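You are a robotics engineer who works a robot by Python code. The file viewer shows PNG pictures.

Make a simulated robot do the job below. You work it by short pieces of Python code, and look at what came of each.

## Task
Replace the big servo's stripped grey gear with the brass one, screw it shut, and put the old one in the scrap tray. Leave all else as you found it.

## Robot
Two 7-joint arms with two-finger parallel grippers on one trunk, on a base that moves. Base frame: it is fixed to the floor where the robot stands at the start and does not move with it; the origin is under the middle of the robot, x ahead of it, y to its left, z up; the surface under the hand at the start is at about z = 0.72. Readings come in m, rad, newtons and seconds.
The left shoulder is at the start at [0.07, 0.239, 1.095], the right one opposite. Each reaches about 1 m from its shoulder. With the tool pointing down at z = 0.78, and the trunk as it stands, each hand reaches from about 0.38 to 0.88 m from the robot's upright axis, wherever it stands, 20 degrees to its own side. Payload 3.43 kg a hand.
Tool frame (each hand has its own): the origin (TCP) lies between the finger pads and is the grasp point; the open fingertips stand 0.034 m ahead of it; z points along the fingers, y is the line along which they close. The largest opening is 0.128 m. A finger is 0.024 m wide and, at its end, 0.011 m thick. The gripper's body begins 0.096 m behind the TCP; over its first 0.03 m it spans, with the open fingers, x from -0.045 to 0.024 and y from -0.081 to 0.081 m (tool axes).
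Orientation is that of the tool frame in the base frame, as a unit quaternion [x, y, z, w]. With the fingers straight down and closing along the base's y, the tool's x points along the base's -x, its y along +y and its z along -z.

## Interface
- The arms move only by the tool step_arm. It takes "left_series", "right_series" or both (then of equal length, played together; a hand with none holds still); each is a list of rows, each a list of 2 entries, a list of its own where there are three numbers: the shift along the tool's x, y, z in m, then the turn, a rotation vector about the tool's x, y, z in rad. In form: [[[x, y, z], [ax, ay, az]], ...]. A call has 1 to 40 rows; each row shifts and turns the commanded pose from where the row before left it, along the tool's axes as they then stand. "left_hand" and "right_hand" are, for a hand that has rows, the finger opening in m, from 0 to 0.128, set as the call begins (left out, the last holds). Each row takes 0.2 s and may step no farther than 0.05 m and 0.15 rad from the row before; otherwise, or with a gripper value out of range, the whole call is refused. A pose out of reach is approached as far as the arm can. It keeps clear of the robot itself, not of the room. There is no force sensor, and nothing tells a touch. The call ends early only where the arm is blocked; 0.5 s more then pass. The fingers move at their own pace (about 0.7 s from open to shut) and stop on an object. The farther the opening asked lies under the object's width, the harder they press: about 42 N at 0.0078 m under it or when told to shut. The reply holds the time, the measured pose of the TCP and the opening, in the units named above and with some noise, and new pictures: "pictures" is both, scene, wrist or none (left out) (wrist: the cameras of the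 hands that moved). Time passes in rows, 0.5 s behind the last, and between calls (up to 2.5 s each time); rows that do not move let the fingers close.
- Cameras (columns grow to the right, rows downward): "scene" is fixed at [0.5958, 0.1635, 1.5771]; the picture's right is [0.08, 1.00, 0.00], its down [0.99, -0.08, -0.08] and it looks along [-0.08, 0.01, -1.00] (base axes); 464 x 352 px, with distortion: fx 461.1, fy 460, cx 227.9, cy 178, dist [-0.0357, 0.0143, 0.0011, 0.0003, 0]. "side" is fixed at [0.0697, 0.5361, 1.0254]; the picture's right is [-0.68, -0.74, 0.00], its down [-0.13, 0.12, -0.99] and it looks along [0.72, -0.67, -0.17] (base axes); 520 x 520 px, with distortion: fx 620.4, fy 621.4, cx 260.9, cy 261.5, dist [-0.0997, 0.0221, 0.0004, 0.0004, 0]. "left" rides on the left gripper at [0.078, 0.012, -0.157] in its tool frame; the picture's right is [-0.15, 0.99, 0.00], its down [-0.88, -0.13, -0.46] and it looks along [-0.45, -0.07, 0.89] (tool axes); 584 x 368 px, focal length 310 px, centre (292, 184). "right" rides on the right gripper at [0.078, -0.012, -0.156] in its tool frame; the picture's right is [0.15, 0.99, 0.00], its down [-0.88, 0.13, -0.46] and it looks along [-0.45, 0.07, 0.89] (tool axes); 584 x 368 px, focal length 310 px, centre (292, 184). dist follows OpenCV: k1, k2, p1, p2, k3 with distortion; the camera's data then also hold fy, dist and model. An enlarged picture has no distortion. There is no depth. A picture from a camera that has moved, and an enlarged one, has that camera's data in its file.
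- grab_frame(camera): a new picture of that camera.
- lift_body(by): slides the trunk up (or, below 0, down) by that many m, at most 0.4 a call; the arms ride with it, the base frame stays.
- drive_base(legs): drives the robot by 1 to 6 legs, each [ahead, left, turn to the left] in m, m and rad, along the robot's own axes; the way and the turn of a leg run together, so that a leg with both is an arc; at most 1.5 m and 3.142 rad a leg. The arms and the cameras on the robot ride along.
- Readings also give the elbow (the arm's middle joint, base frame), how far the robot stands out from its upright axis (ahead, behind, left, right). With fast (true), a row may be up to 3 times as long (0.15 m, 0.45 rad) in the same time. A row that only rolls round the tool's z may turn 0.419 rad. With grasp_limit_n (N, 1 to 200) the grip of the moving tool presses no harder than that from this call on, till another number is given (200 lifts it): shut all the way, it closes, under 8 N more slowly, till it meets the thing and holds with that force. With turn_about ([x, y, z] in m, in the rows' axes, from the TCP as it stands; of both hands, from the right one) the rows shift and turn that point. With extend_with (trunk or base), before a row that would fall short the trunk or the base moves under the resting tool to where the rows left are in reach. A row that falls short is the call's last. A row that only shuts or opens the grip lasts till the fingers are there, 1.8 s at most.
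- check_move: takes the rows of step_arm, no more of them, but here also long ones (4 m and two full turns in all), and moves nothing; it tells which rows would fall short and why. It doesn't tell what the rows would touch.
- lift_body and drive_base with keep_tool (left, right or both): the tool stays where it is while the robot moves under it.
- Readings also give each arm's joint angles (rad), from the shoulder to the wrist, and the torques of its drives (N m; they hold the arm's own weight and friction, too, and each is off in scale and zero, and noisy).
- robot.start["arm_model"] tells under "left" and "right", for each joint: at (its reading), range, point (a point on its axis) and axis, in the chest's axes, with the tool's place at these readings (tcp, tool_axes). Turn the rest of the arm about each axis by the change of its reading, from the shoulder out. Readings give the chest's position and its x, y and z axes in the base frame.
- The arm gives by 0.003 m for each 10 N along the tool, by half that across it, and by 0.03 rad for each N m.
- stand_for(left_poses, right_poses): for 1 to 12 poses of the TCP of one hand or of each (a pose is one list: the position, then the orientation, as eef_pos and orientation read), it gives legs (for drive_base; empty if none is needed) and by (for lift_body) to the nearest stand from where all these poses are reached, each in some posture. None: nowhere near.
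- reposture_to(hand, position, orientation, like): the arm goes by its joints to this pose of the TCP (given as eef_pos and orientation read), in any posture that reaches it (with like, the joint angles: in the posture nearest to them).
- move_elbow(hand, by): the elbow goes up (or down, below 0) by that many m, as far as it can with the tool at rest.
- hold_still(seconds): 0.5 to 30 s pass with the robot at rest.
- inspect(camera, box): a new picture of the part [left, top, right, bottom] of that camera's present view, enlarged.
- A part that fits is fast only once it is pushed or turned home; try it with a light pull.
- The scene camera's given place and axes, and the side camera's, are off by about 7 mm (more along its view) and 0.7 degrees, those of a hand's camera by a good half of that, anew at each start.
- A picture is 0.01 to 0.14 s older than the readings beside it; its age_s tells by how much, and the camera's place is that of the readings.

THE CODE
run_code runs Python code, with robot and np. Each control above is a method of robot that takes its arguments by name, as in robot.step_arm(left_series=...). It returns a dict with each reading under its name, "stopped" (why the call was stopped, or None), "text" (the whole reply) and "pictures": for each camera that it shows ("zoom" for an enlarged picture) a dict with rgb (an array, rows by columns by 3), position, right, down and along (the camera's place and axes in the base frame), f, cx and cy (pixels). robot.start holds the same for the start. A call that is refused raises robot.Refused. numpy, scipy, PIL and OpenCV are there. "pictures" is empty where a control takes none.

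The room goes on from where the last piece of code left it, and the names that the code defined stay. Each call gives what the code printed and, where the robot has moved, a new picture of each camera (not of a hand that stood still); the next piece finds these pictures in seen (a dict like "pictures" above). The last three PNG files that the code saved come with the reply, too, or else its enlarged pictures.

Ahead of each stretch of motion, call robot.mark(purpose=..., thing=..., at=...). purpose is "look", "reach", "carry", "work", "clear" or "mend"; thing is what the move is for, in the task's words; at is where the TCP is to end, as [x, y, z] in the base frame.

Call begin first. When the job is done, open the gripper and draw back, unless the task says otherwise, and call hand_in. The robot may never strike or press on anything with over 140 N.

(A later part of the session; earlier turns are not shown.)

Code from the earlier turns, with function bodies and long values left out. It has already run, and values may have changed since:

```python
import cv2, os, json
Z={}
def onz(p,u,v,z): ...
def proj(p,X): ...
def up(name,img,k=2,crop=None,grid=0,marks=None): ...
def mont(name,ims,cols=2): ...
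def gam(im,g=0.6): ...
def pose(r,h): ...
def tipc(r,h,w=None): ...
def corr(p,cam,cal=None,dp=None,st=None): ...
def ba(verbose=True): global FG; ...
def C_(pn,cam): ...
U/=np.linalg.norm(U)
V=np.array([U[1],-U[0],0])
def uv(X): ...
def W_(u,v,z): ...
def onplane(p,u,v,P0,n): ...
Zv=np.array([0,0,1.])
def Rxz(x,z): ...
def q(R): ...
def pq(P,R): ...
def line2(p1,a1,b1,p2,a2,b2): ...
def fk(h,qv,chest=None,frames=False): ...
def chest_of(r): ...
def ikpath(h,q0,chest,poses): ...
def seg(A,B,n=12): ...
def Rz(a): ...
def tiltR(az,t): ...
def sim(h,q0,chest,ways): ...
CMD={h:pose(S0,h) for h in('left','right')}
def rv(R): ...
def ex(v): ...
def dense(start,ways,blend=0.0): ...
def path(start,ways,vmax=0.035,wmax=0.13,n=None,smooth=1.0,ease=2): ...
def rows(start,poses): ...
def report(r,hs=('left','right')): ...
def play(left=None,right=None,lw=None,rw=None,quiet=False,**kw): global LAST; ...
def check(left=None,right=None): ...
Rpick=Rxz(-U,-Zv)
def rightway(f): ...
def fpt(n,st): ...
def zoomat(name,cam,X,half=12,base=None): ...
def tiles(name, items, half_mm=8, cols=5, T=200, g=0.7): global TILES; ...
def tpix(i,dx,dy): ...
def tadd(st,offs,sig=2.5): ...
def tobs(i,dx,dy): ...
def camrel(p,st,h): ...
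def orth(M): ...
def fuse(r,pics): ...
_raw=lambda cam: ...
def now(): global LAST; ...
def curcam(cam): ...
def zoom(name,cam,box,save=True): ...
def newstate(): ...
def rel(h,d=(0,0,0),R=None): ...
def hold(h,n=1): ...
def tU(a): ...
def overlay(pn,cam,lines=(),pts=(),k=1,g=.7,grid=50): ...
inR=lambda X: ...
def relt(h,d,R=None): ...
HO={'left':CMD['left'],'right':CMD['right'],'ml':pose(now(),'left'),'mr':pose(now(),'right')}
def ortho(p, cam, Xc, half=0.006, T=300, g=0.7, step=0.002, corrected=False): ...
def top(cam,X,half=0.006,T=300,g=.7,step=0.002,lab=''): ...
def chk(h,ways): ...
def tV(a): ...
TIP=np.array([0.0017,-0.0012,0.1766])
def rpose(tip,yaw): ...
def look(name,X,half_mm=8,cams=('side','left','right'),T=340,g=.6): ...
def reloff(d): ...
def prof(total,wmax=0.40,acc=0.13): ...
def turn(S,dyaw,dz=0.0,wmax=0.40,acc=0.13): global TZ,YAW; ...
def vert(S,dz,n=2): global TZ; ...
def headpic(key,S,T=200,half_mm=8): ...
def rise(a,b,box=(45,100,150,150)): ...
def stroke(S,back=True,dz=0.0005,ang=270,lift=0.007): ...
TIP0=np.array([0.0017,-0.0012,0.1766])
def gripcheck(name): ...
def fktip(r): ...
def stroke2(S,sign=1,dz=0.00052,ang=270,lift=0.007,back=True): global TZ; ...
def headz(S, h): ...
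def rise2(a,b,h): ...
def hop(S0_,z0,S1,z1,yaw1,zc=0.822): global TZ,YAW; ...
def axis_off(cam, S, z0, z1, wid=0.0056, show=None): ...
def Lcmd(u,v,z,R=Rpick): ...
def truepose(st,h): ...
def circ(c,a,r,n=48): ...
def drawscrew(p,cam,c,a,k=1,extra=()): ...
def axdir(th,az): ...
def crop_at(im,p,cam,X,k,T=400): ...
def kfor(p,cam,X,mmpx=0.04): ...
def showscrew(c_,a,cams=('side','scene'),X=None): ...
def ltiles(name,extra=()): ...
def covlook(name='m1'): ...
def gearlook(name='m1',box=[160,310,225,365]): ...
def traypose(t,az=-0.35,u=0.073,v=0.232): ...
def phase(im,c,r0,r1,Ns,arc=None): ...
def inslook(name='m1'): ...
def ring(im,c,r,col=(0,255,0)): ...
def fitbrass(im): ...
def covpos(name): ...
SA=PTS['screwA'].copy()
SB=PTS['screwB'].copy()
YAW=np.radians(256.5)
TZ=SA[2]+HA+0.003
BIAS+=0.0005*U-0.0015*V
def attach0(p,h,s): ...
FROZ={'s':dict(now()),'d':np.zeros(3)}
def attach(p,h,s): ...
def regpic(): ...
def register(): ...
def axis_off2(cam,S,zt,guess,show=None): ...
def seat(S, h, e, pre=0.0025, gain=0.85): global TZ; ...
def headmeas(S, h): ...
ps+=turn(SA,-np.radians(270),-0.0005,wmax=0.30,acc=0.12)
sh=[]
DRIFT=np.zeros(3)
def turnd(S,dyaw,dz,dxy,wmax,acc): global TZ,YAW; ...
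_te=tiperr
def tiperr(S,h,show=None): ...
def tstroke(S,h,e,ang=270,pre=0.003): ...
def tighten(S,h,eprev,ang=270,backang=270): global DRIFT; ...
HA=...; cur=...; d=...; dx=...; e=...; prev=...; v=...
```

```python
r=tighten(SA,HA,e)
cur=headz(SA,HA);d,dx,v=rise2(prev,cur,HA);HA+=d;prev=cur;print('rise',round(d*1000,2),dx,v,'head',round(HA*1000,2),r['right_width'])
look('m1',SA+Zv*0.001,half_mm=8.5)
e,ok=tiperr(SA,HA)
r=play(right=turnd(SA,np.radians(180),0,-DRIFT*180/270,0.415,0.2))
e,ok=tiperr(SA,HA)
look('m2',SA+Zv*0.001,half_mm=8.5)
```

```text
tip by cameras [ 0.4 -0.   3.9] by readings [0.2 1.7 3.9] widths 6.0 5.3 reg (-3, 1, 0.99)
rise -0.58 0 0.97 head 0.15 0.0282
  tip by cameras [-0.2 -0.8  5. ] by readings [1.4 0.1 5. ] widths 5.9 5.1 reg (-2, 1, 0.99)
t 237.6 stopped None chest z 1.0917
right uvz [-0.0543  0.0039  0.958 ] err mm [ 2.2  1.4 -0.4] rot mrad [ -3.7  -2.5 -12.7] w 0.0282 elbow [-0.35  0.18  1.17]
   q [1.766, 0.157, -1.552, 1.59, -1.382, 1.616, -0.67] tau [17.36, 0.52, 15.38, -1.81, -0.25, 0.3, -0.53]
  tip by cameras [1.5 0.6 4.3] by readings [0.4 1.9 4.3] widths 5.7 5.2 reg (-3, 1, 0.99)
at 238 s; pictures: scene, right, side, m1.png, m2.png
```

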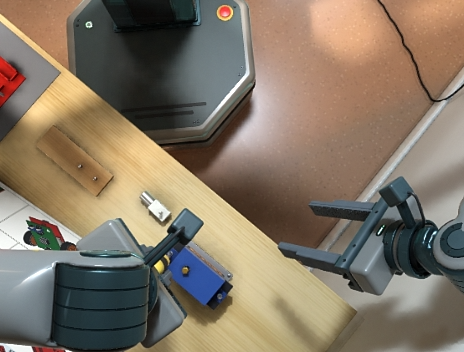

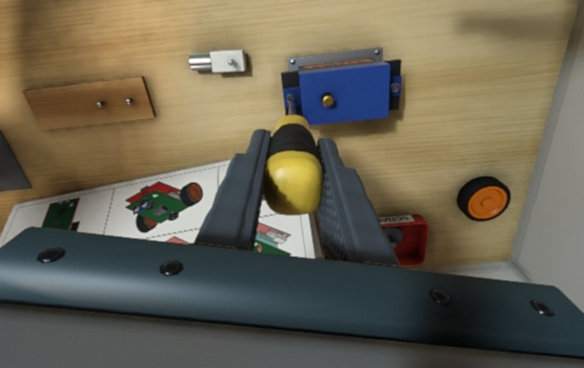

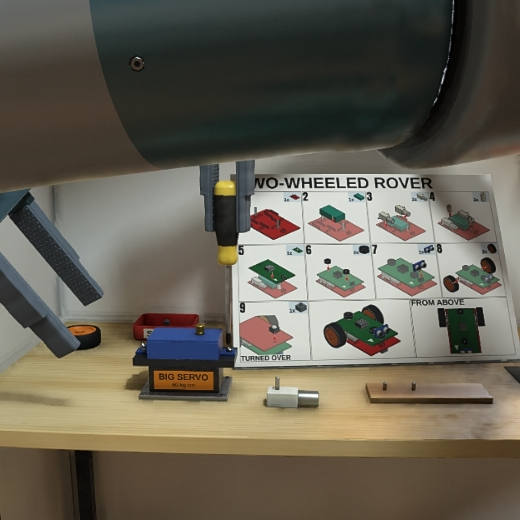

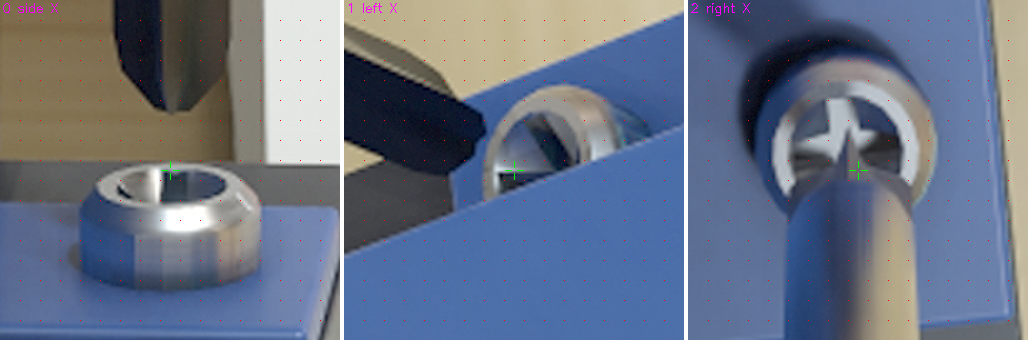

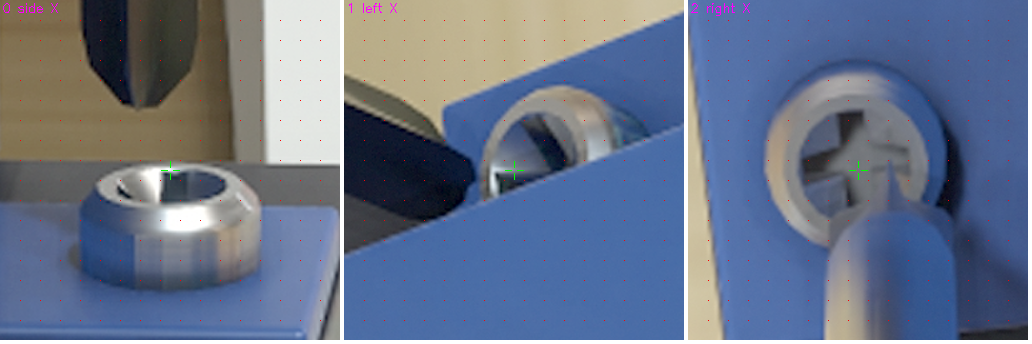

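```python
def j7(r):
    P,R=pose(r,'right');return dict(yaw=round(np.degrees(YAW),1),q7=r['right_joint angles'][6],tau7=r['right_joint torques'][6],tau3=r['right_joint torques'][2],lag=round(np.degrees(rv(R@CMD['right'][1].T)[2]),2),dz=round((P-CMD['right'][0])[2]*1000,1),w=r['right_width'])
ps=seat(SA,HA,e,pre=0.0045)+turnd(SA,-np.radians(30),0,np.zeros(3),0.15,0.1)
r=play(right=ps,quiet=True);print(j7(r));base=-0.53
for i in range(4):
    if abs(r['right_joint torques'][6]-base)>0.3:break
    r=play(right=turnd(SA,-np.radians(15),0,np.zeros(3),0.14,0.14),quiet=True);print(j7(r))
look('m1',SA+Zv*0.005,half_mm=13.6)
```

```text
{'yaw': np.float64(136.5), 'q7': -0.152, 'tau7': -0.42, 'tau3': 11.85, 'lag': np.float64(-0.52), 'dz': np.float64(2.1), 'w': 0.0282}
{'yaw': np.float64(121.5), 'q7': 0.106, 'tau7': -0.39, 'tau3': 12.34, 'lag': np.float64(-0.46), 'dz': np.float64(4.1), 'w': 0.0282}
{'yaw': np.float64(106.5), 'q7': 0.372, 'tau7': -0.5, 'tau3': 12.19, 'lag': np.float64(-0.66), 'dz': np.float64(4.1), 'w': 0.0282}
{'yaw': np.float64(91.5), 'q7': 0.628, 'tau7': -0.49, 'tau3': 12.3, 'lag': np.float64(-0.48), 'dz': np.float64(4.1), 'w': 0.0282}
{'yaw': np.float64(76.5), 'q7': 0.885, 'tau7': -0.46, 'tau3': 11.42, 'lag': np.float64(-0.53), 'dz': np.float64(3.6), 'w': 0.0282}
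at 244 s; pictures: scene, right, side, m1.png
```

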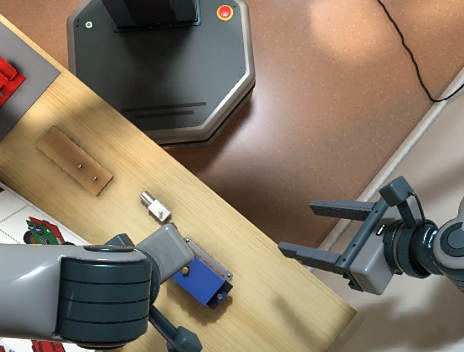

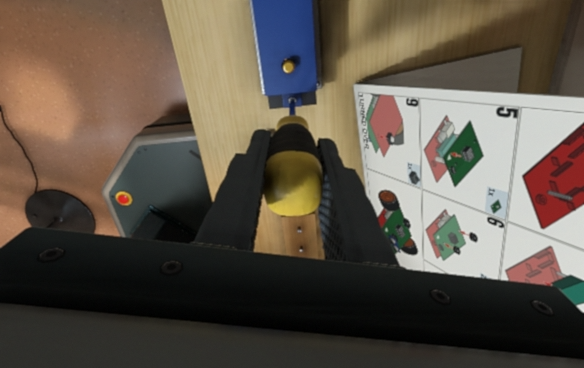

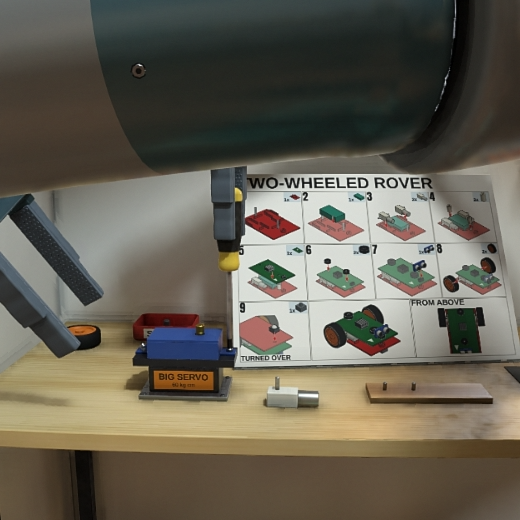

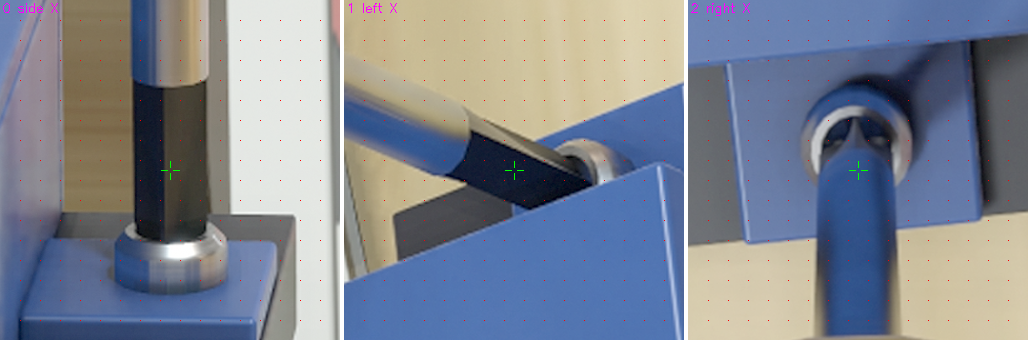

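```python
def creep(S,n,step=15,thr=0.22):
    for i in range(n):
        r=play(right=turnd(S,-np.radians(step),0,np.zeros(3),0.14,0.14),quiet=True);d=j7(r);print({k:float(v) for k,v in d.items()})
        if abs(d['tau7']-base)>thr:break
    return r
base=-0.48
r=creep(SA,3)
look('m1',SA+Zv*0.005,half_mm=13.6)
```

```text
{'yaw': 61.5, 'q7': 1.145, 'tau7': -0.41, 'tau3': 11.65, 'lag': -0.51, 'dz': 3.5, 'w': 0.0282}
{'yaw': 46.5, 'q7': 1.401, 'tau7': -0.53, 'tau3': 11.62, 'lag': -0.46, 'dz': 3.0, 'w': 0.0282}
{'yaw': 31.5, 'q7': 1.656, 'tau7': -0.43, 'tau3': 12.22, 'lag': -0.27, 'dz': 3.6, 'w': 0.0282}
at 246 s; pictures: scene, right, side, m1.png
```

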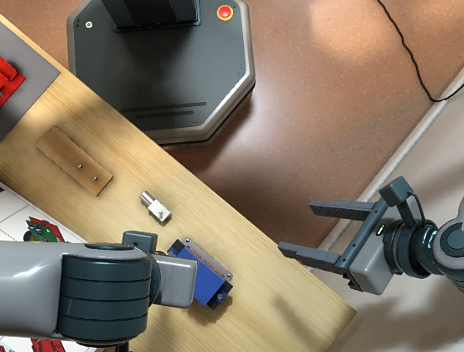

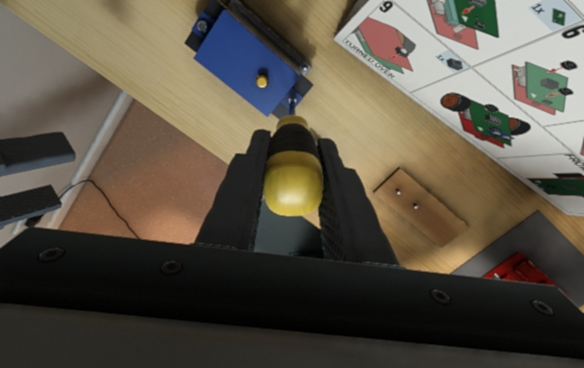

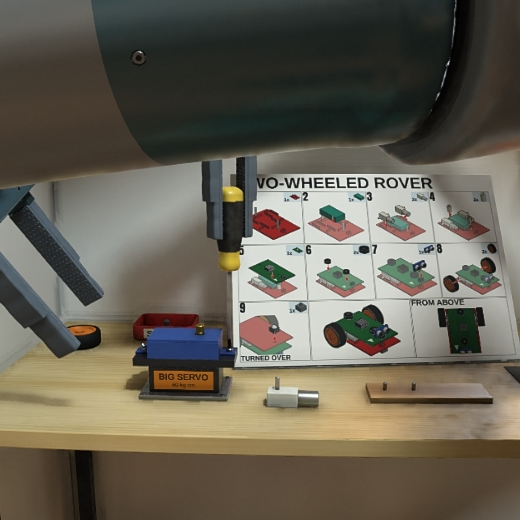

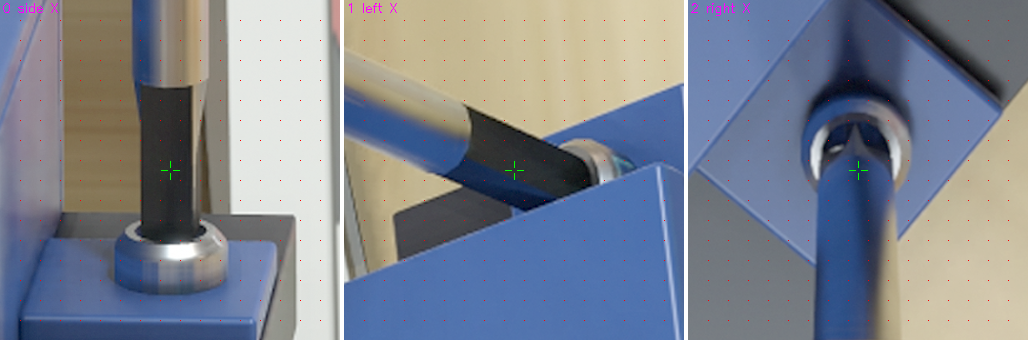

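```python
p=zoom('h2','side',[222,346,238,362],False)
def pair(a,b,crop,k=2):
    return [up(None,gam(x['rgb'],.7),k,crop=crop,grid=20) for x in(a,b)]
mont('m1',pair(Z['h'],p,(90,130,380,370)),2)
print(p['f'],p['cx'],p['cy'],Z['h']['f'],Z['h']['cx'],Z['h']['cy'])
```

```text
9524.6 735.6 -1161.4 9524.6 735.6 -1161.4
at 246 s; pictures: m1.png
```

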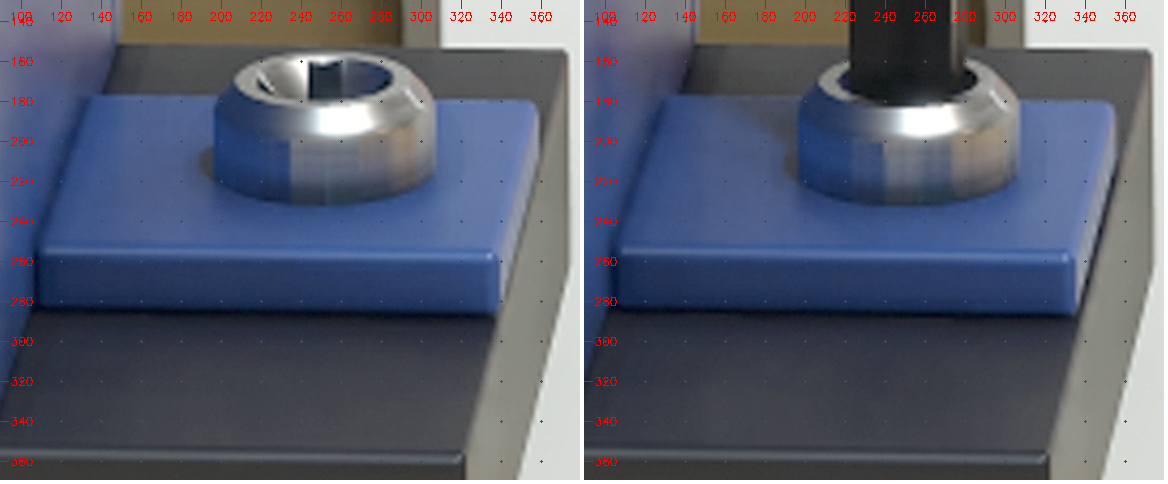

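```python
def headsub(p,ref,box):
    x0,y0,x1,y1=box;f=lambda im:np.gradient(cv2.GaussianBlur(im['rgb'].astype(np.float32),(0,0),1.0),axis=0)
    a=f(ref);b=f(p);best=[]
    for dy in np.arange(-6,6.01,0.1):
        s=cv2.warpAffine(b,np.float32([[1,0,0],[0,1,dy]]),b.shape[1::-1],flags=cv2.INTER_LINEAR|cv2.WARP_INVERSE_MAP)
        u_,v_=a[y0:y1,x0:x1].ravel(),s[y0:y1,x0:x1].ravel();best.append((u_@v_/np.linalg.norm(u_)/np.linalg.norm(v_),dy))
    c,dy=max(best);return round(-dy*0.083/0.95,3),round(float(c),2)
def hA(): 
    p=zoom('h2','side',[222,346,238,362],False);return headsub(p,Z['h'],(215,218,300,240)),headsub(p,Z['h'],(225,182,290,205)),headsub(p,Z['h'],(130,245,320,292))
print(hA())
for i in range(4):
    r=play(right=turnd(SA,-np.radians(8),0,np.zeros(3),0.14,0.14),quiet=True);d=j7(r);print({k:float(v) for k,v in d.items()},hA())
    if d['tau7']>-0.28 or d['lag']>0.0:break
look('m1',SA+Zv*0.005,half_mm=13.6)
```

```text
((np.float64(-0.044), 0.98), (np.float64(-0.061), 0.92), (np.float64(-0.035), 0.98))
{'yaw': 23.5, 'q7': 1.787, 'tau7': -0.3, 'tau3': 11.79, 'lag': -0.28, 'dz': 3.8, 'w': 0.0282} ((np.float64(-0.044), 0.98), (np.float64(-0.07), 0.91), (np.float64(-0.017), 0.99))
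{'yaw': 15.5, 'q7': 1.925, 'tau7': -0.42, 'tau3': 13.69, 'lag': -0.29, 'dz': 3.8, 'w': 0.0282} ((np.float64(-0.052), 0.97), (np.float64(-0.096), 0.91), (np.float64(-0.009), 0.98))
{'yaw': 7.5, 'q7': 2.061, 'tau7': -0.45, 'tau3': 11.95, 'lag': -0.19, 'dz': 3.8, 'w': 0.0282} ((np.float64(-0.061), 0.98), (np.float64(-0.105), 0.92), (np.float64(0.009), 0.98))
{'yaw': -0.5, 'q7': 2.197, 'tau7': -0.51, 'tau3': 10.64, 'lag': -0.29, 'dz': 3.7, 'w': 0.0282} ((np.float64(-0.07), 0.97), (np.float64(-0.114), 0.91), (np.float64(0.017), 0.98))
at 249 s; pictures: scene, right, side, m1.png
```

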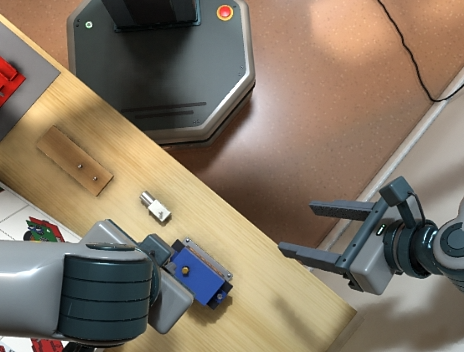

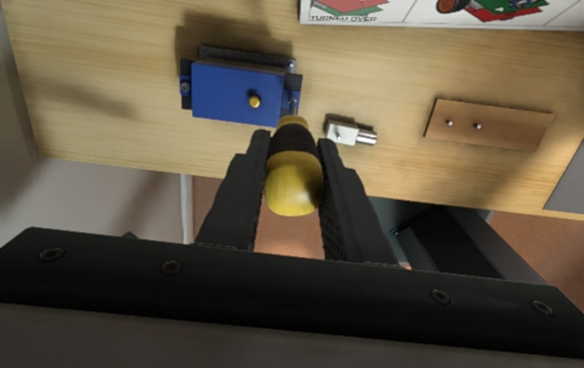

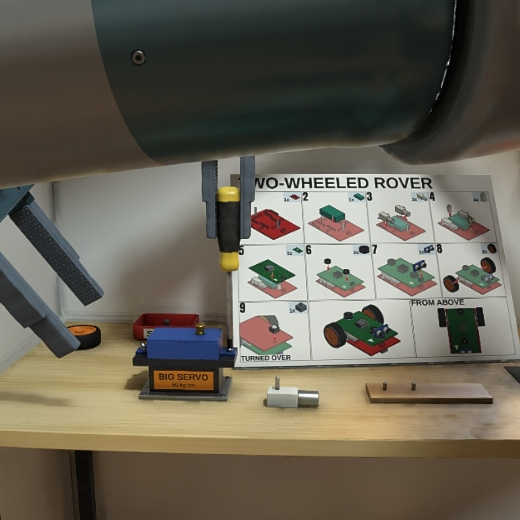

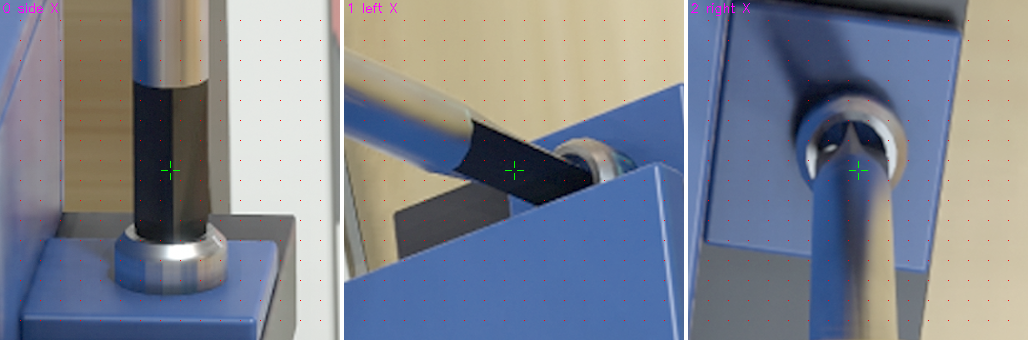

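```python
fl=lambda x:[tuple(float(a) for a in b) for b in x]
for i in range(3):
    r=play(right=turnd(SA,-np.radians(11),0,np.zeros(3),0.14,0.14),quiet=True);d=j7(r);print({k:float(v) for k,v in d.items()},fl(hA()))
    if d['tau7']>-0.25 or d['lag']>0.05:break
look('m1',SA+Zv*0.005,half_mm=13.6)
mont('m2',pair(Z['h'],Z['h2'],(90,130,380,300)),2)
```

```text
{'yaw': -11.5, 'q7': 2.391, 'tau7': -0.36, 'tau3': 12.4, 'lag': -0.21, 'dz': 3.4, 'w': 0.0282} [(-0.079, 0.98), (-0.122, 0.92), (0.044, 0.98)]
{'yaw': -22.5, 'q7': 2.573, 'tau7': -0.35, 'tau3': 13.15, 'lag': -0.32, 'dz': 3.1, 'w': 0.0282} [(-0.114, 0.97), (-0.14, 0.92), (0.061, 0.98)]
{'yaw': -33.5, 'q7': 2.754, 'tau7': -0.3, 'tau3': 11.5, 'lag': -0.13, 'dz': 3.1, 'w': 0.0282} [(-0.105, 0.97), (-0.14, 0.92), (0.096, 0.97)]
at 252 s; pictures: scene, right, side, m1.png, m2.png
```

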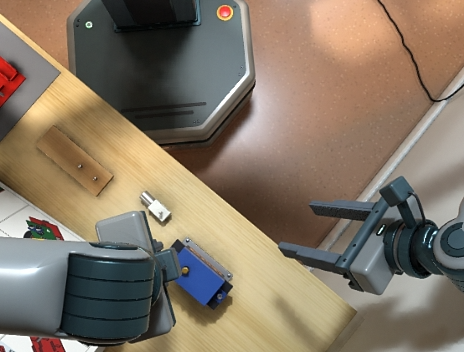

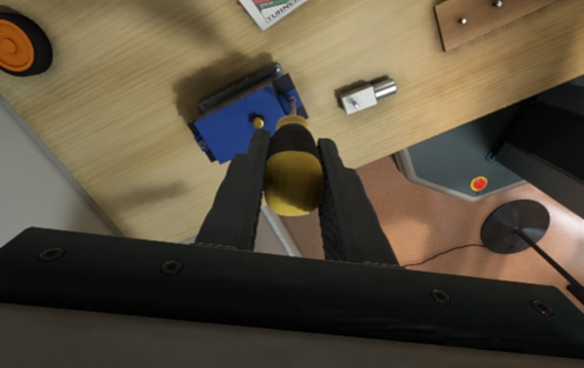

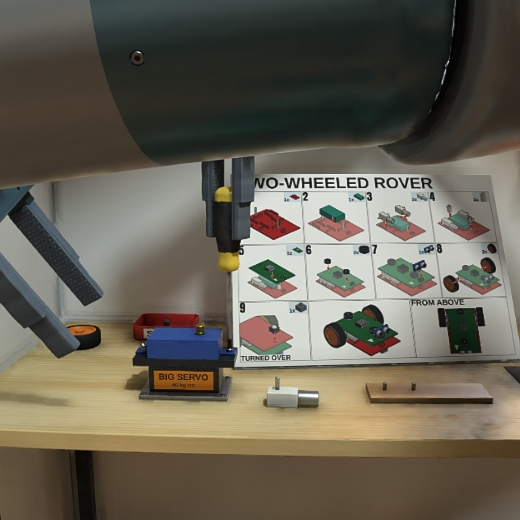

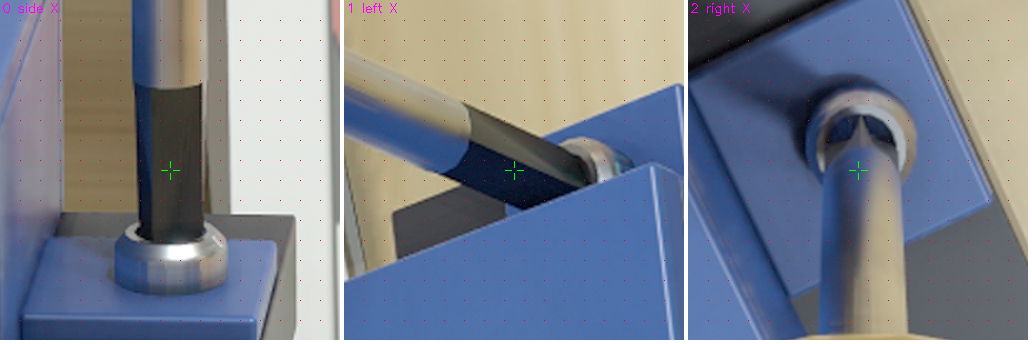

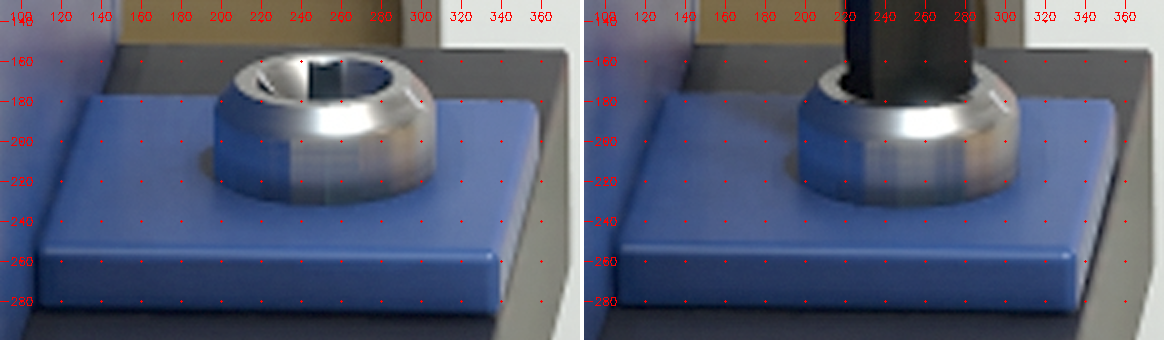

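```python
HB=0.0031
mont('m1',[top('scene',SB+Zv*HB,half=0.006,T=360),top('left',SB+Zv*HB,half=0.006,T=360),top('right',SB+Zv*HB,half=0.006,T=360)],3)
```

```text
at 252 s; pictures: m1.png
```

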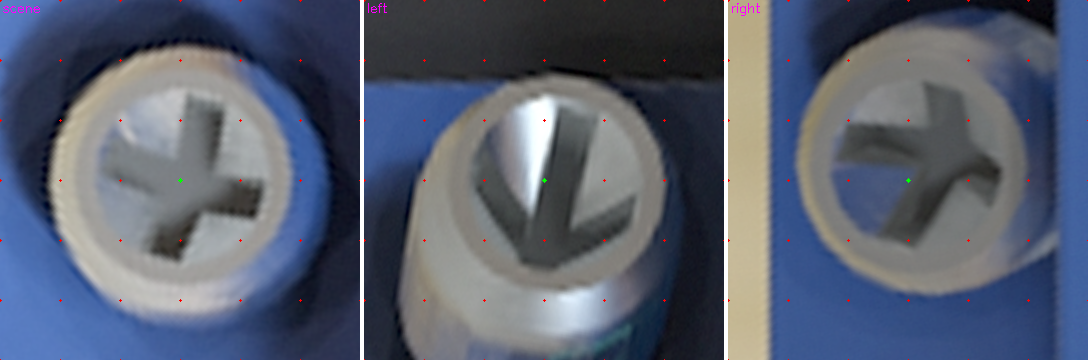

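```python
up_=vert(SA,0.011,2)
BIAS+=DRIFT*0.33
ps=up_+hop(SA,TZ,SB,SB[2]+HB+0.004,np.radians(245.4))
robot.mark(purpose='reach',thing='second cover screw',at=ps[-1][0].tolist())
r=play(right=ps,fast=True)
sh=[];e,ok=tiperr(SB,HB,sh);print(ok,e)
look('m1',SB+Zv*0.003,half_mm=8.5)
print(fl(hA()))
mont('m2',sh+[top('scene',SA,half=0.006,T=240),up(None,gam(Z['h2']['rgb']),1,crop=(90,130,380,300))],2)
```

```text
[[-0.056, 0.784], [-0.056, 0.794], [-0.056, 0.808], [-0.052, 0.82], [-0.04, 0.822], [-0.024, 0.822], [-0.01, 0.822], [0.006, 0.822], [0.02, 0.822], [0.036, 0.822], [0.05, 0.821], [0.054, 0.811], [0.054, 0.796], [0.054, 0.787], [0.054, 0.784]]
t 255.6 stopped None chest z 1.0933
right uvz [0.0557 0.0013 0.9624] err mm [2.  0.8 0.4] rot mrad [ -2.3   1.6 -12.1] w 0.0282 elbow [-0.27  0.1   1.16]
   q [1.712, -0.101, -1.485, 1.073, -1.485, 1.698, -2.3] tau [18.61, 0.72, 14.3, -1.05, -0.15, 0.34, -0.51]
  tip by cameras [-0.7 -0.9  6.2] by readings [-1.6  1.5  6.2] widths 5.3 6.0 reg (-3, 1, 0.98)
True [-0.0009 -0.0003  0.0052]
[(-0.079, 0.97), (-0.157, 0.95), (0.105, 0.98)]
at 256 s; pictures: scene, right, side, m1.png, m2.png
```

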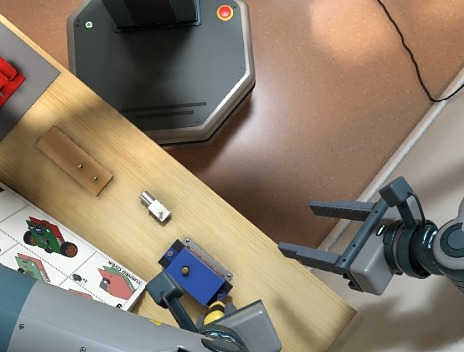

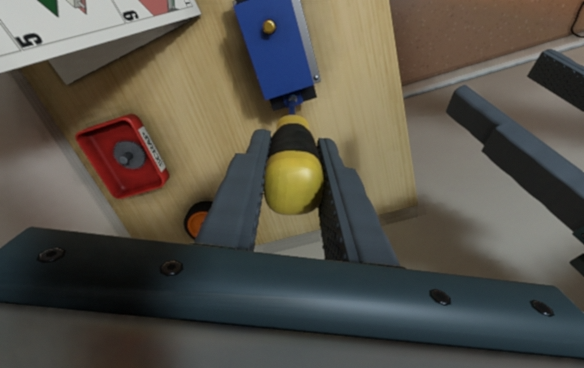

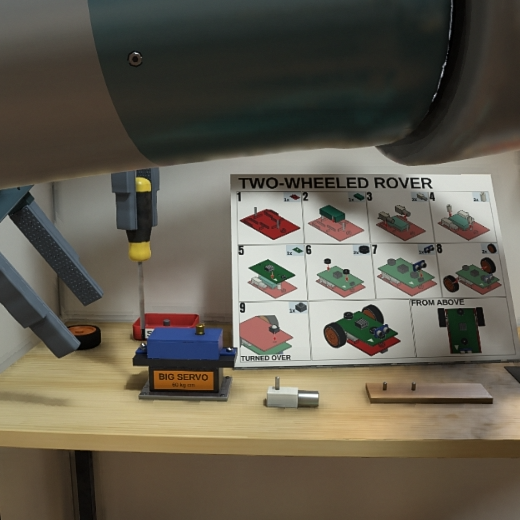

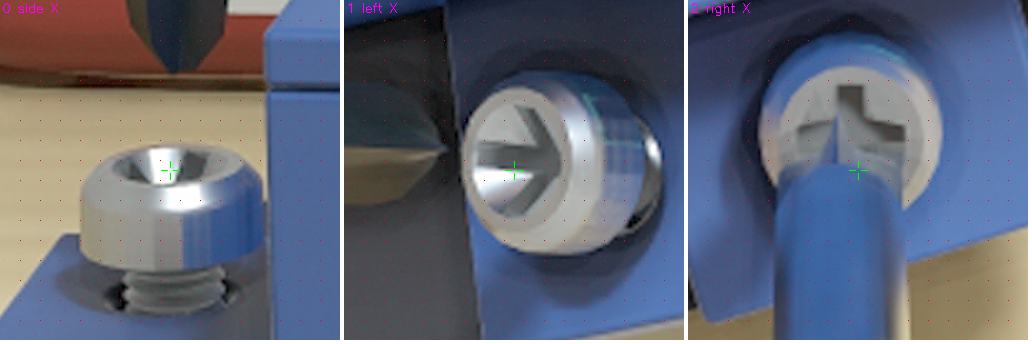

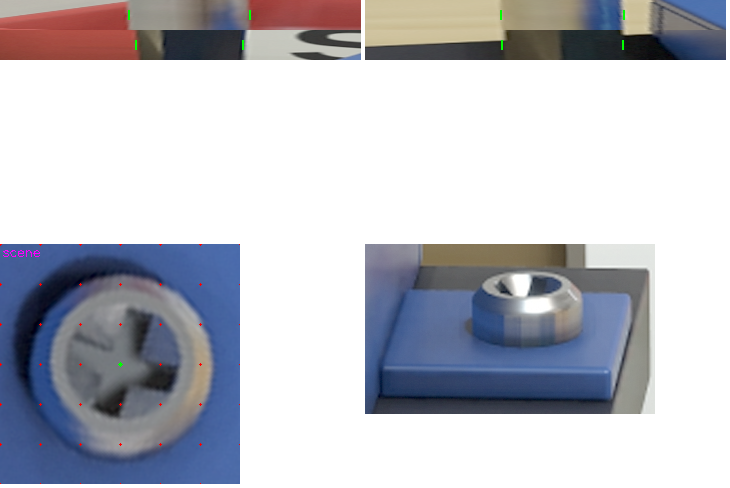

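```python
em=reloff({0:((173,72),(173,165)),1:((102,150),(175,160))})
Pr,Rr=pose(now(),'right');hx=onz(*tobs(2,168-170,136-170),SB[2]+HB);d_=(Pr+Rr@TIP0)-hx;print('right cam',d_@U*1000,d_@V*1000)
e_use=np.array([(em[0]+d_[0])/2,(em[1]+d_[1])/2,0.0049]);OFFB=(e_use-e)*[1,1,0];print(OFFB@U,OFFB@V)
DRIFT=np.zeros(3);prev=headz(SB,HB)
robot.mark(purpose='work',thing='second cover screw',at=rpose(SB+Zv*(HB-0.005),YAW)[0].tolist())
r=tstroke(SB,HB,e_use)
cur=headz(SB,HB);d,dx,v=rise2(prev,cur,HB);HB+=d;prev=cur;print('rise',round(d*1000,2),dx,v,'head',round(HB*1000,2),r['right_width'])
e,ok=tiperr(SB,HB)
look('m1',SB+Zv*0.003,half_mm=8.5)
```

```text
offset uvz mm [-0.24 -0.08  4.89] res [0.04 0.04] [0.02 0.02]
right cam 0.08720971881849804 1.90708971823398
0.0007840556995031816 0.0013327072099112835
rise -0.58 1 0.97 head 2.52 0.0282
  tip by cameras [-2.4 -0.3  4.8] by readings [-1.2 -0.1  4.8] widths 5.3 6.0 reg (0, 4, 0.98)
at 261 s; pictures: scene, right, side, m1.png
```

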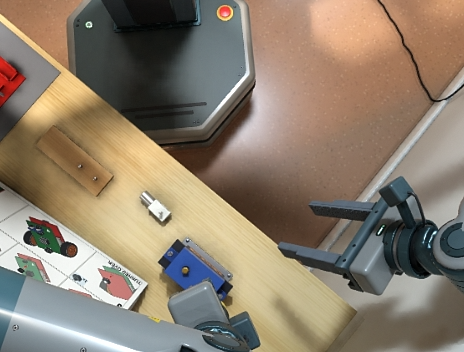

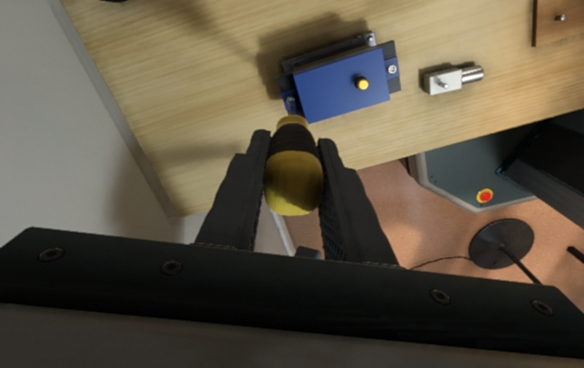

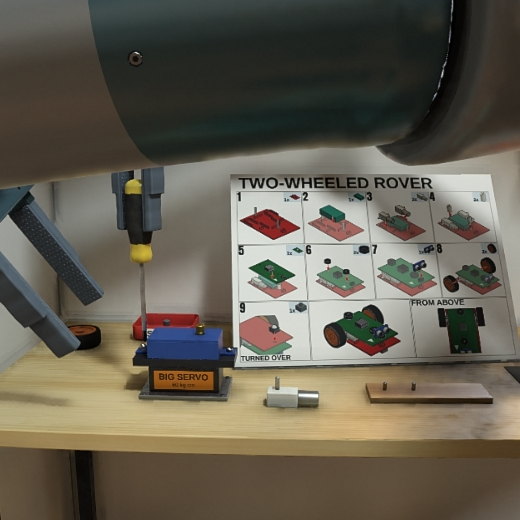

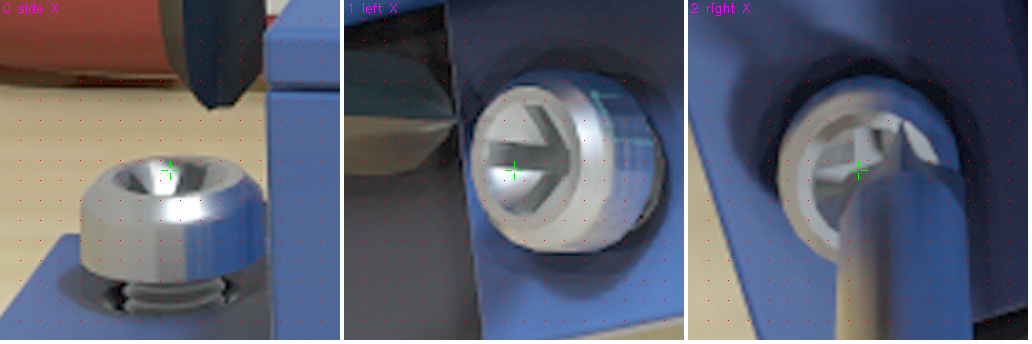

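```python
_te2=tiperr
def tiperr(S,h,show=None):
    e,ok=_te2(S,h,show);return e+0.4*OFFB,ok
for i in range(4):
    r=tighten(SB,HB,e)
    if r is None:break
    cur=headz(SB,HB);d,dx,v=rise2(prev,cur,HB);HB+=d;prev=cur;print('rise',round(d*1000,2),dx,v,'head',round(HB*1000,2),r['right_width'])
    e,ok=tiperr(SB,HB)
    if not -0.0008<d<-0.00045:break
look('m1',SB+Zv*0.001,half_mm=8.5)
```

```text
tip by cameras [-1.1 -2.7  4.5] by readings [-1.1  0.3  4.5] widths 5.3 6.0 reg (-3, 1, 0.98)
rise -0.58 1 0.97 head 1.94 0.0282
  tip by cameras [0.3 3.  4.9] by readings [1.6 3.7 4.9] widths 5.3 6.1 reg (0, 3, 0.96)
  tip by cameras [0.5 0.2 4.6] by readings [0.4 2.7 4.6] widths 5.2 6.2 reg (-3, 1, 0.98)
rise -0.63 0 0.97 head 1.31 0.0282
  tip by cameras [-1.3 -2.3  5. ] by readings [ 0.3 -0.3  5. ] widths 5.3 6.0 reg (-2, 2, 0.98)
  tip by cameras [-0.6 -2.4  4.7] by readings [-0.3  0.1  4.7] widths 5.3 6.0 reg (-3, 1, 0.98)
rise -0.58 1 0.97 head 0.73 0.0282
  tip by cameras [-0.2 -0.2  4.7] by readings [1.6 1.2 4.7] widths 5.3 6.0 reg (0, 5, 0.97)
  tip by cameras [-0.5  0.2  4.2] by readings [0.6 1.9 4.2] widths 5.3 5.8 reg (-3, 1, 0.97)
rise -0.58 1 0.97 head 0.15 0.0282
  tip by cameras [-1.9 -0.7  3.1] by readings [-0.   0.   3.1] widths 5.3 6.0 reg (-1, 2, 0.98)
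at 294 s; pictures: scene, right, side, m1.png
```

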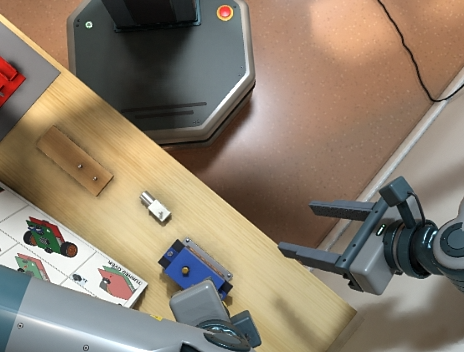

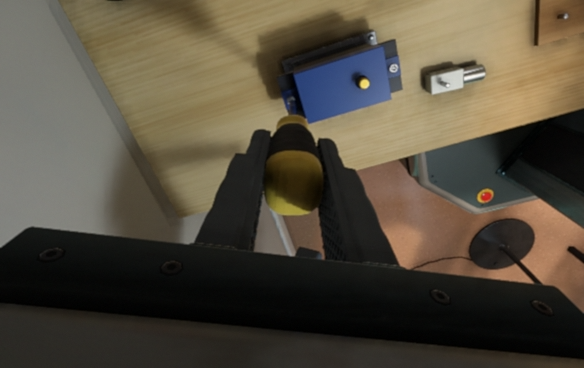

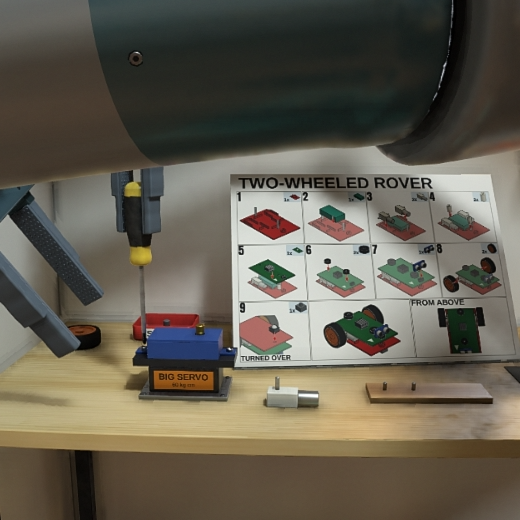

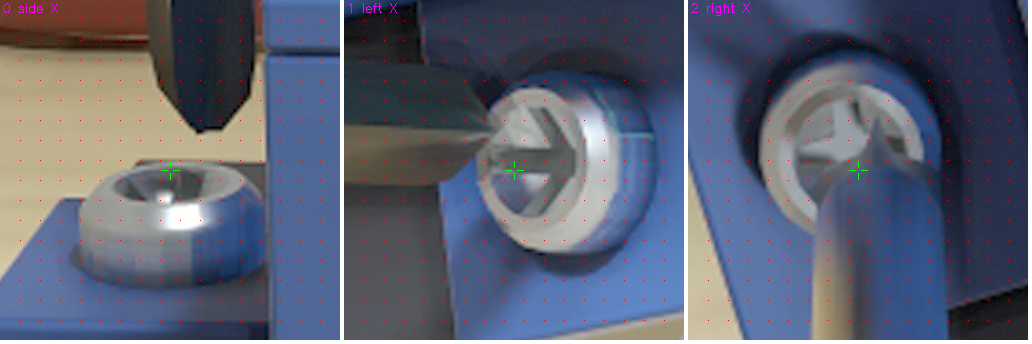

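```python
BB=[135,345,151,361]
refB=zoom('hB0','side',BB,False);cB=proj(corr(refB,'side'),SB);print(cB)
def hB():
    p=zoom('hB1','side',BB,False);x,y=int(cB[0]),int(cB[1])
    return fl([headsub(p,refB,(x-35,y+46,x+45,y+66)),headsub(p,refB,(x-30,y+12,x+35,y+34))])
r=play(right=turnd(SB,np.radians(270),0,-DRIFT,0.415,0.2),quiet=True)
e,ok=tiperr(SB,HB)
if ok:
    ps=seat(SB,HB,e,pre=0.0045)+turnd(SB,-np.radians(150),-0.0002,DRIFT*0.5,0.25,0.1)
    r=play(right=ps,quiet=True);print({k:float(v) for k,v in j7(r).items()},hB())
look('m1',SB+Zv*0.005,half_mm=13.6)
```

```text
[264.3893 161.4777]
  tip by cameras [-2.2 -0.9  4.7] by readings [-2.1  1.7  4.7] widths 5.3 5.9 reg (-3, 1, 0.98)
{'yaw': 95.4, 'q7': 0.307, 'tau7': -0.3, 'tau3': 9.82, 'lag': -0.44, 'dz': 6.2, 'w': 0.0282} [(-0.149, 0.98), (-0.262, 0.95)]
at 302 s; pictures: scene, right, side, m1.png
```

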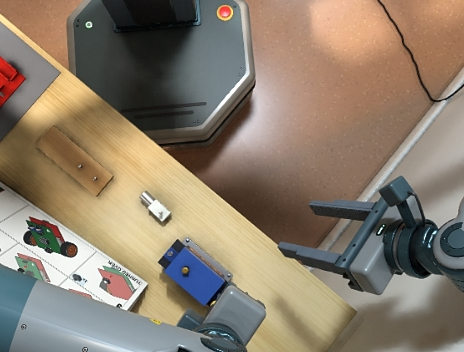

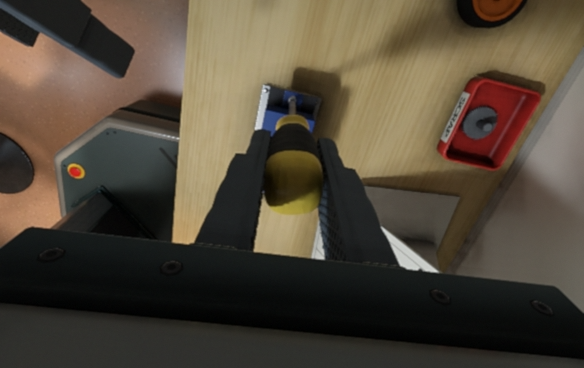

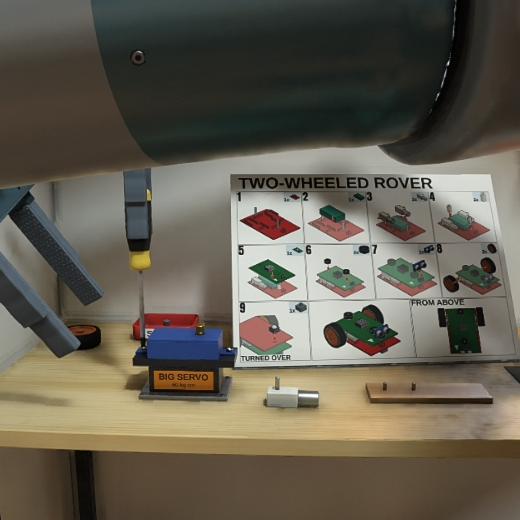

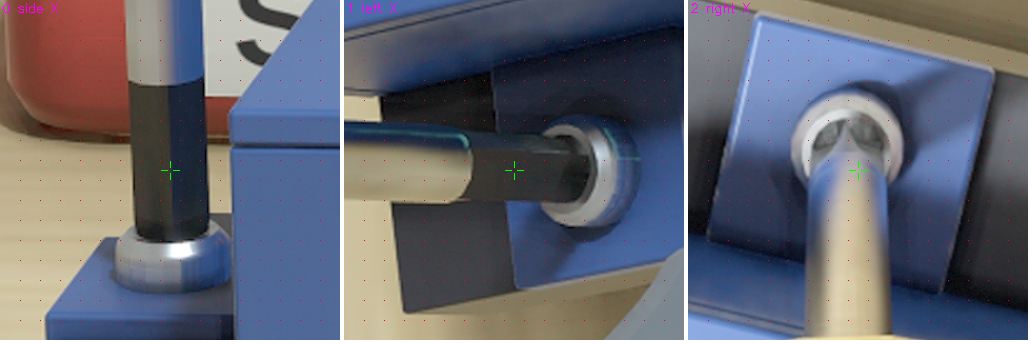

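```python
for i in range(2):
    r=play(right=turnd(SB,-np.radians(22),0,np.zeros(3),0.14,0.14),quiet=True);d=j7(r);print({k:float(v) for k,v in d.items()},hB())
    if d['tau7']>-0.15:break
look('m1',SB+Zv*0.005,half_mm=13.6)
```

```text
{'yaw': 73.4, 'q7': 0.696, 'tau7': -0.37, 'tau3': 10.93, 'lag': -0.15, 'dz': 5.5, 'w': 0.0282} [(-0.157, 0.97), (-0.288, 0.96)]
{'yaw': 51.4, 'q7': 1.072, 'tau7': -0.33, 'tau3': 10.21, 'lag': -0.08, 'dz': 6.2, 'w': 0.0282} [(-0.183, 0.97), (-0.306, 0.96)]
at 304 s; pictures: scene, right, side, m1.png
```

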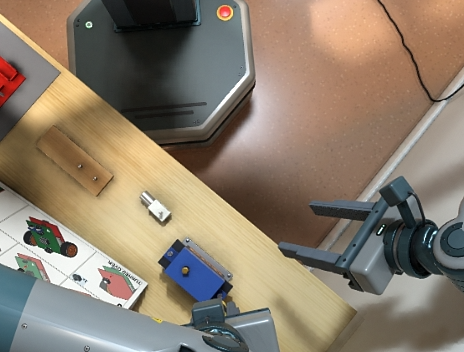

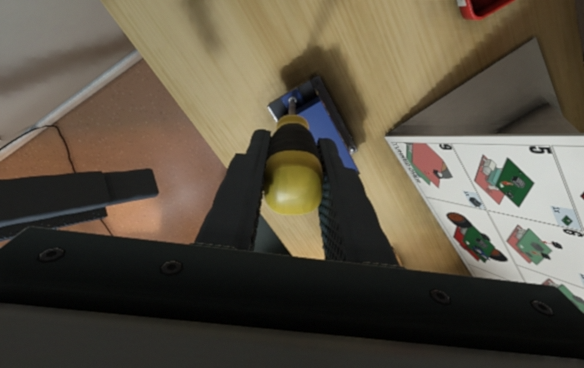

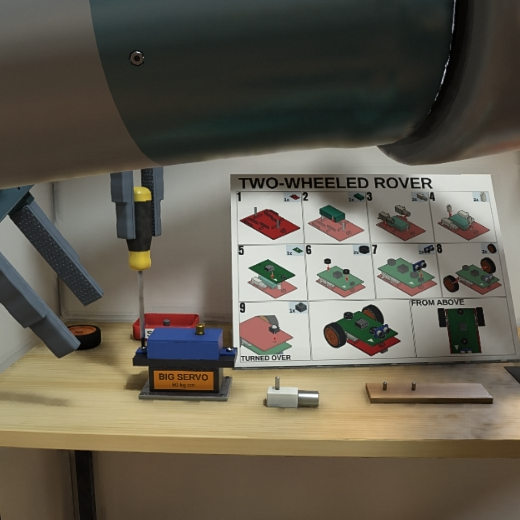

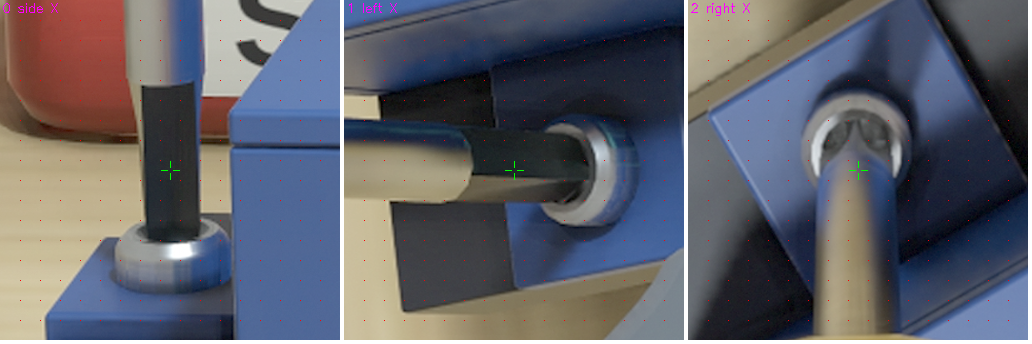

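```python
FROZ.clear()
dZ=0.06*Zv
Rt=(HO['right'][0]+dZ,HO['right'][1]);Lt=(HO['left'][0]+dZ,HO['left'][1]);Lp=(Lt[0]-0.065*Lt[1][:,2],Lt[1])
rp=path(CMD['right'],[rel('right',(0,0,0.05)),Rt],vmax=0.022,wmax=0.11,smooth=1.0)
lp=path(CMD['left'],[(W_(0.075,-0.19,0.965),tV(0.2)@tU(-0.65)@Rpick),Lp],n=len(rp)+3,smooth=2)
lp=hold('left',3)+lp;n=len(lp);rp2=rp+[rp[-1]]*(n-len(rp))
def segd(a,b,c,d):
    s=np.linspace(0,1,25)[:,None];return np.linalg.norm((a+(b-a)*s)[:,None]-(c+(d-c)*s)[None],axis=2).min()
o=[]
for (pl,rl),(pr,rr) in zip(lp,rp2):
    f=[(pl+rl@[0,s*0.047,0.028],pl+rl@[0,s*0.047,-0.1]) for s in(-1,1)]
    o.append((round(min(segd(pr+rr@[0,0,0.07],pr+rr@[0,0,0.177],*x) for x in f),3),round(min(segd(pr+rr@[0,0,-0.1],pr+rr@[0,0,0.07],*x) for x in f),3)))
print(len(rp),n,[(float(a),float(b)) for a,b in o]);print([uv(p+r_@TIP).round(3).tolist() for p,r_ in rp[:8]])
check(lp,rp2)
```

```text
15 21 [(0.129, 0.129), (0.129, 0.131), (0.129, 0.136), (0.12, 0.131), (0.109, 0.121), (0.1, 0.111), (0.092, 0.102), (0.086, 0.094), (0.082, 0.087), (0.08, 0.083), (0.078, 0.079), (0.074, 0.075), (0.07, 0.07), (0.068, 0.068), (0.068, 0.068), (0.069, 0.068), (0.071, 0.07), (0.074, 0.073), (0.076, 0.075), (0.078, 0.076), (0.078, 0.076)]
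[[0.054, -0.0, 0.774], [0.054, -0.0, 0.79], [0.054, -0.001, 0.811], [0.055, -0.011, 0.817], [0.057, -0.025, 0.815], [0.058, -0.038, 0.815], [0.06, -0.049, 0.816], [0.062, -0.06, 0.817]]
every row is in reach
at 304 s; pictures: scene, side
```

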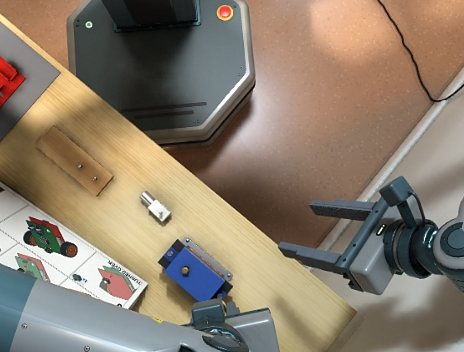

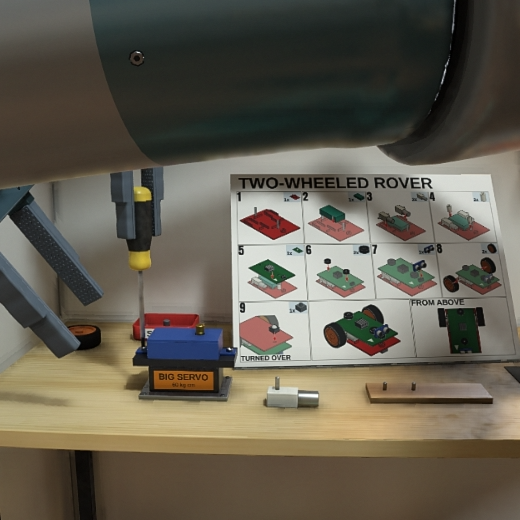

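```python
robot.mark(purpose='carry',thing='screwdriver',at=Rt[0].tolist())
r=play(lp,rp)
s=now();Pr,Rr=pose(s,'right');Pl,Rl=pose(s,'left')
# where the left hand stood relative to the right at the first hand-over
relP=HO['mr'][1].T@(HO['ml'][0]-HO['mr'][0]);want=Pr+Rr@relP;print('to go, left tool axes',Rl.T@(want-Pl))
axis=[(Pr,Pr+Rr[:,2]*0.19)]
fp=[fpt(('F',h,sx,sy),s) for h in('left','right') for sx in(-1,1) for sy in(-1,1)]+[want+Rl@np.array([sx*0.012,sy*0.015,0.034]) for sx in(-1,1) for sy in(-1,1)]
zoom('v1','side',[100,150,290,340],False);zoom('v3','left',[200,0,400,255],False)
mont('m1',[overlay('v1','side',axis,fp),overlay('v3','left',axis,fp)])
```

```text
t 308.6 stopped None chest z 1.1019
left uvz [ 0.0336 -0.096   0.9952] err mm [0. 4. 2.] rot mrad [-1.2 -0.   0.4] w 0.0751 elbow [ 0.15 -0.42  1.08]
   q [1.482, 0.719, -1.225, 1.503, -0.906, 1.794, -1.403] tau [24.46, 2.71, 9.71, 3.33, 0.83, 0.03, -0.39]
right uvz [-0.0603 -0.1021  0.9709] err mm [ 3.8 -1.3  3.9] rot mrad [ -2.    4.3 -11.5] w 0.0282 elbow [-0.36  0.2   1.1 ]
   q [1.566, 0.227, -1.449, 2.272, -2.248, 1.433, 2.861] tau [14.28, -0.13, 15.62, -1.0, -1.25, -0.07, -0.57]
to go, left tool axes [0.002  0.0045 0.0585]
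at 309 s; pictures: scene, right, left, side, m1.png
```

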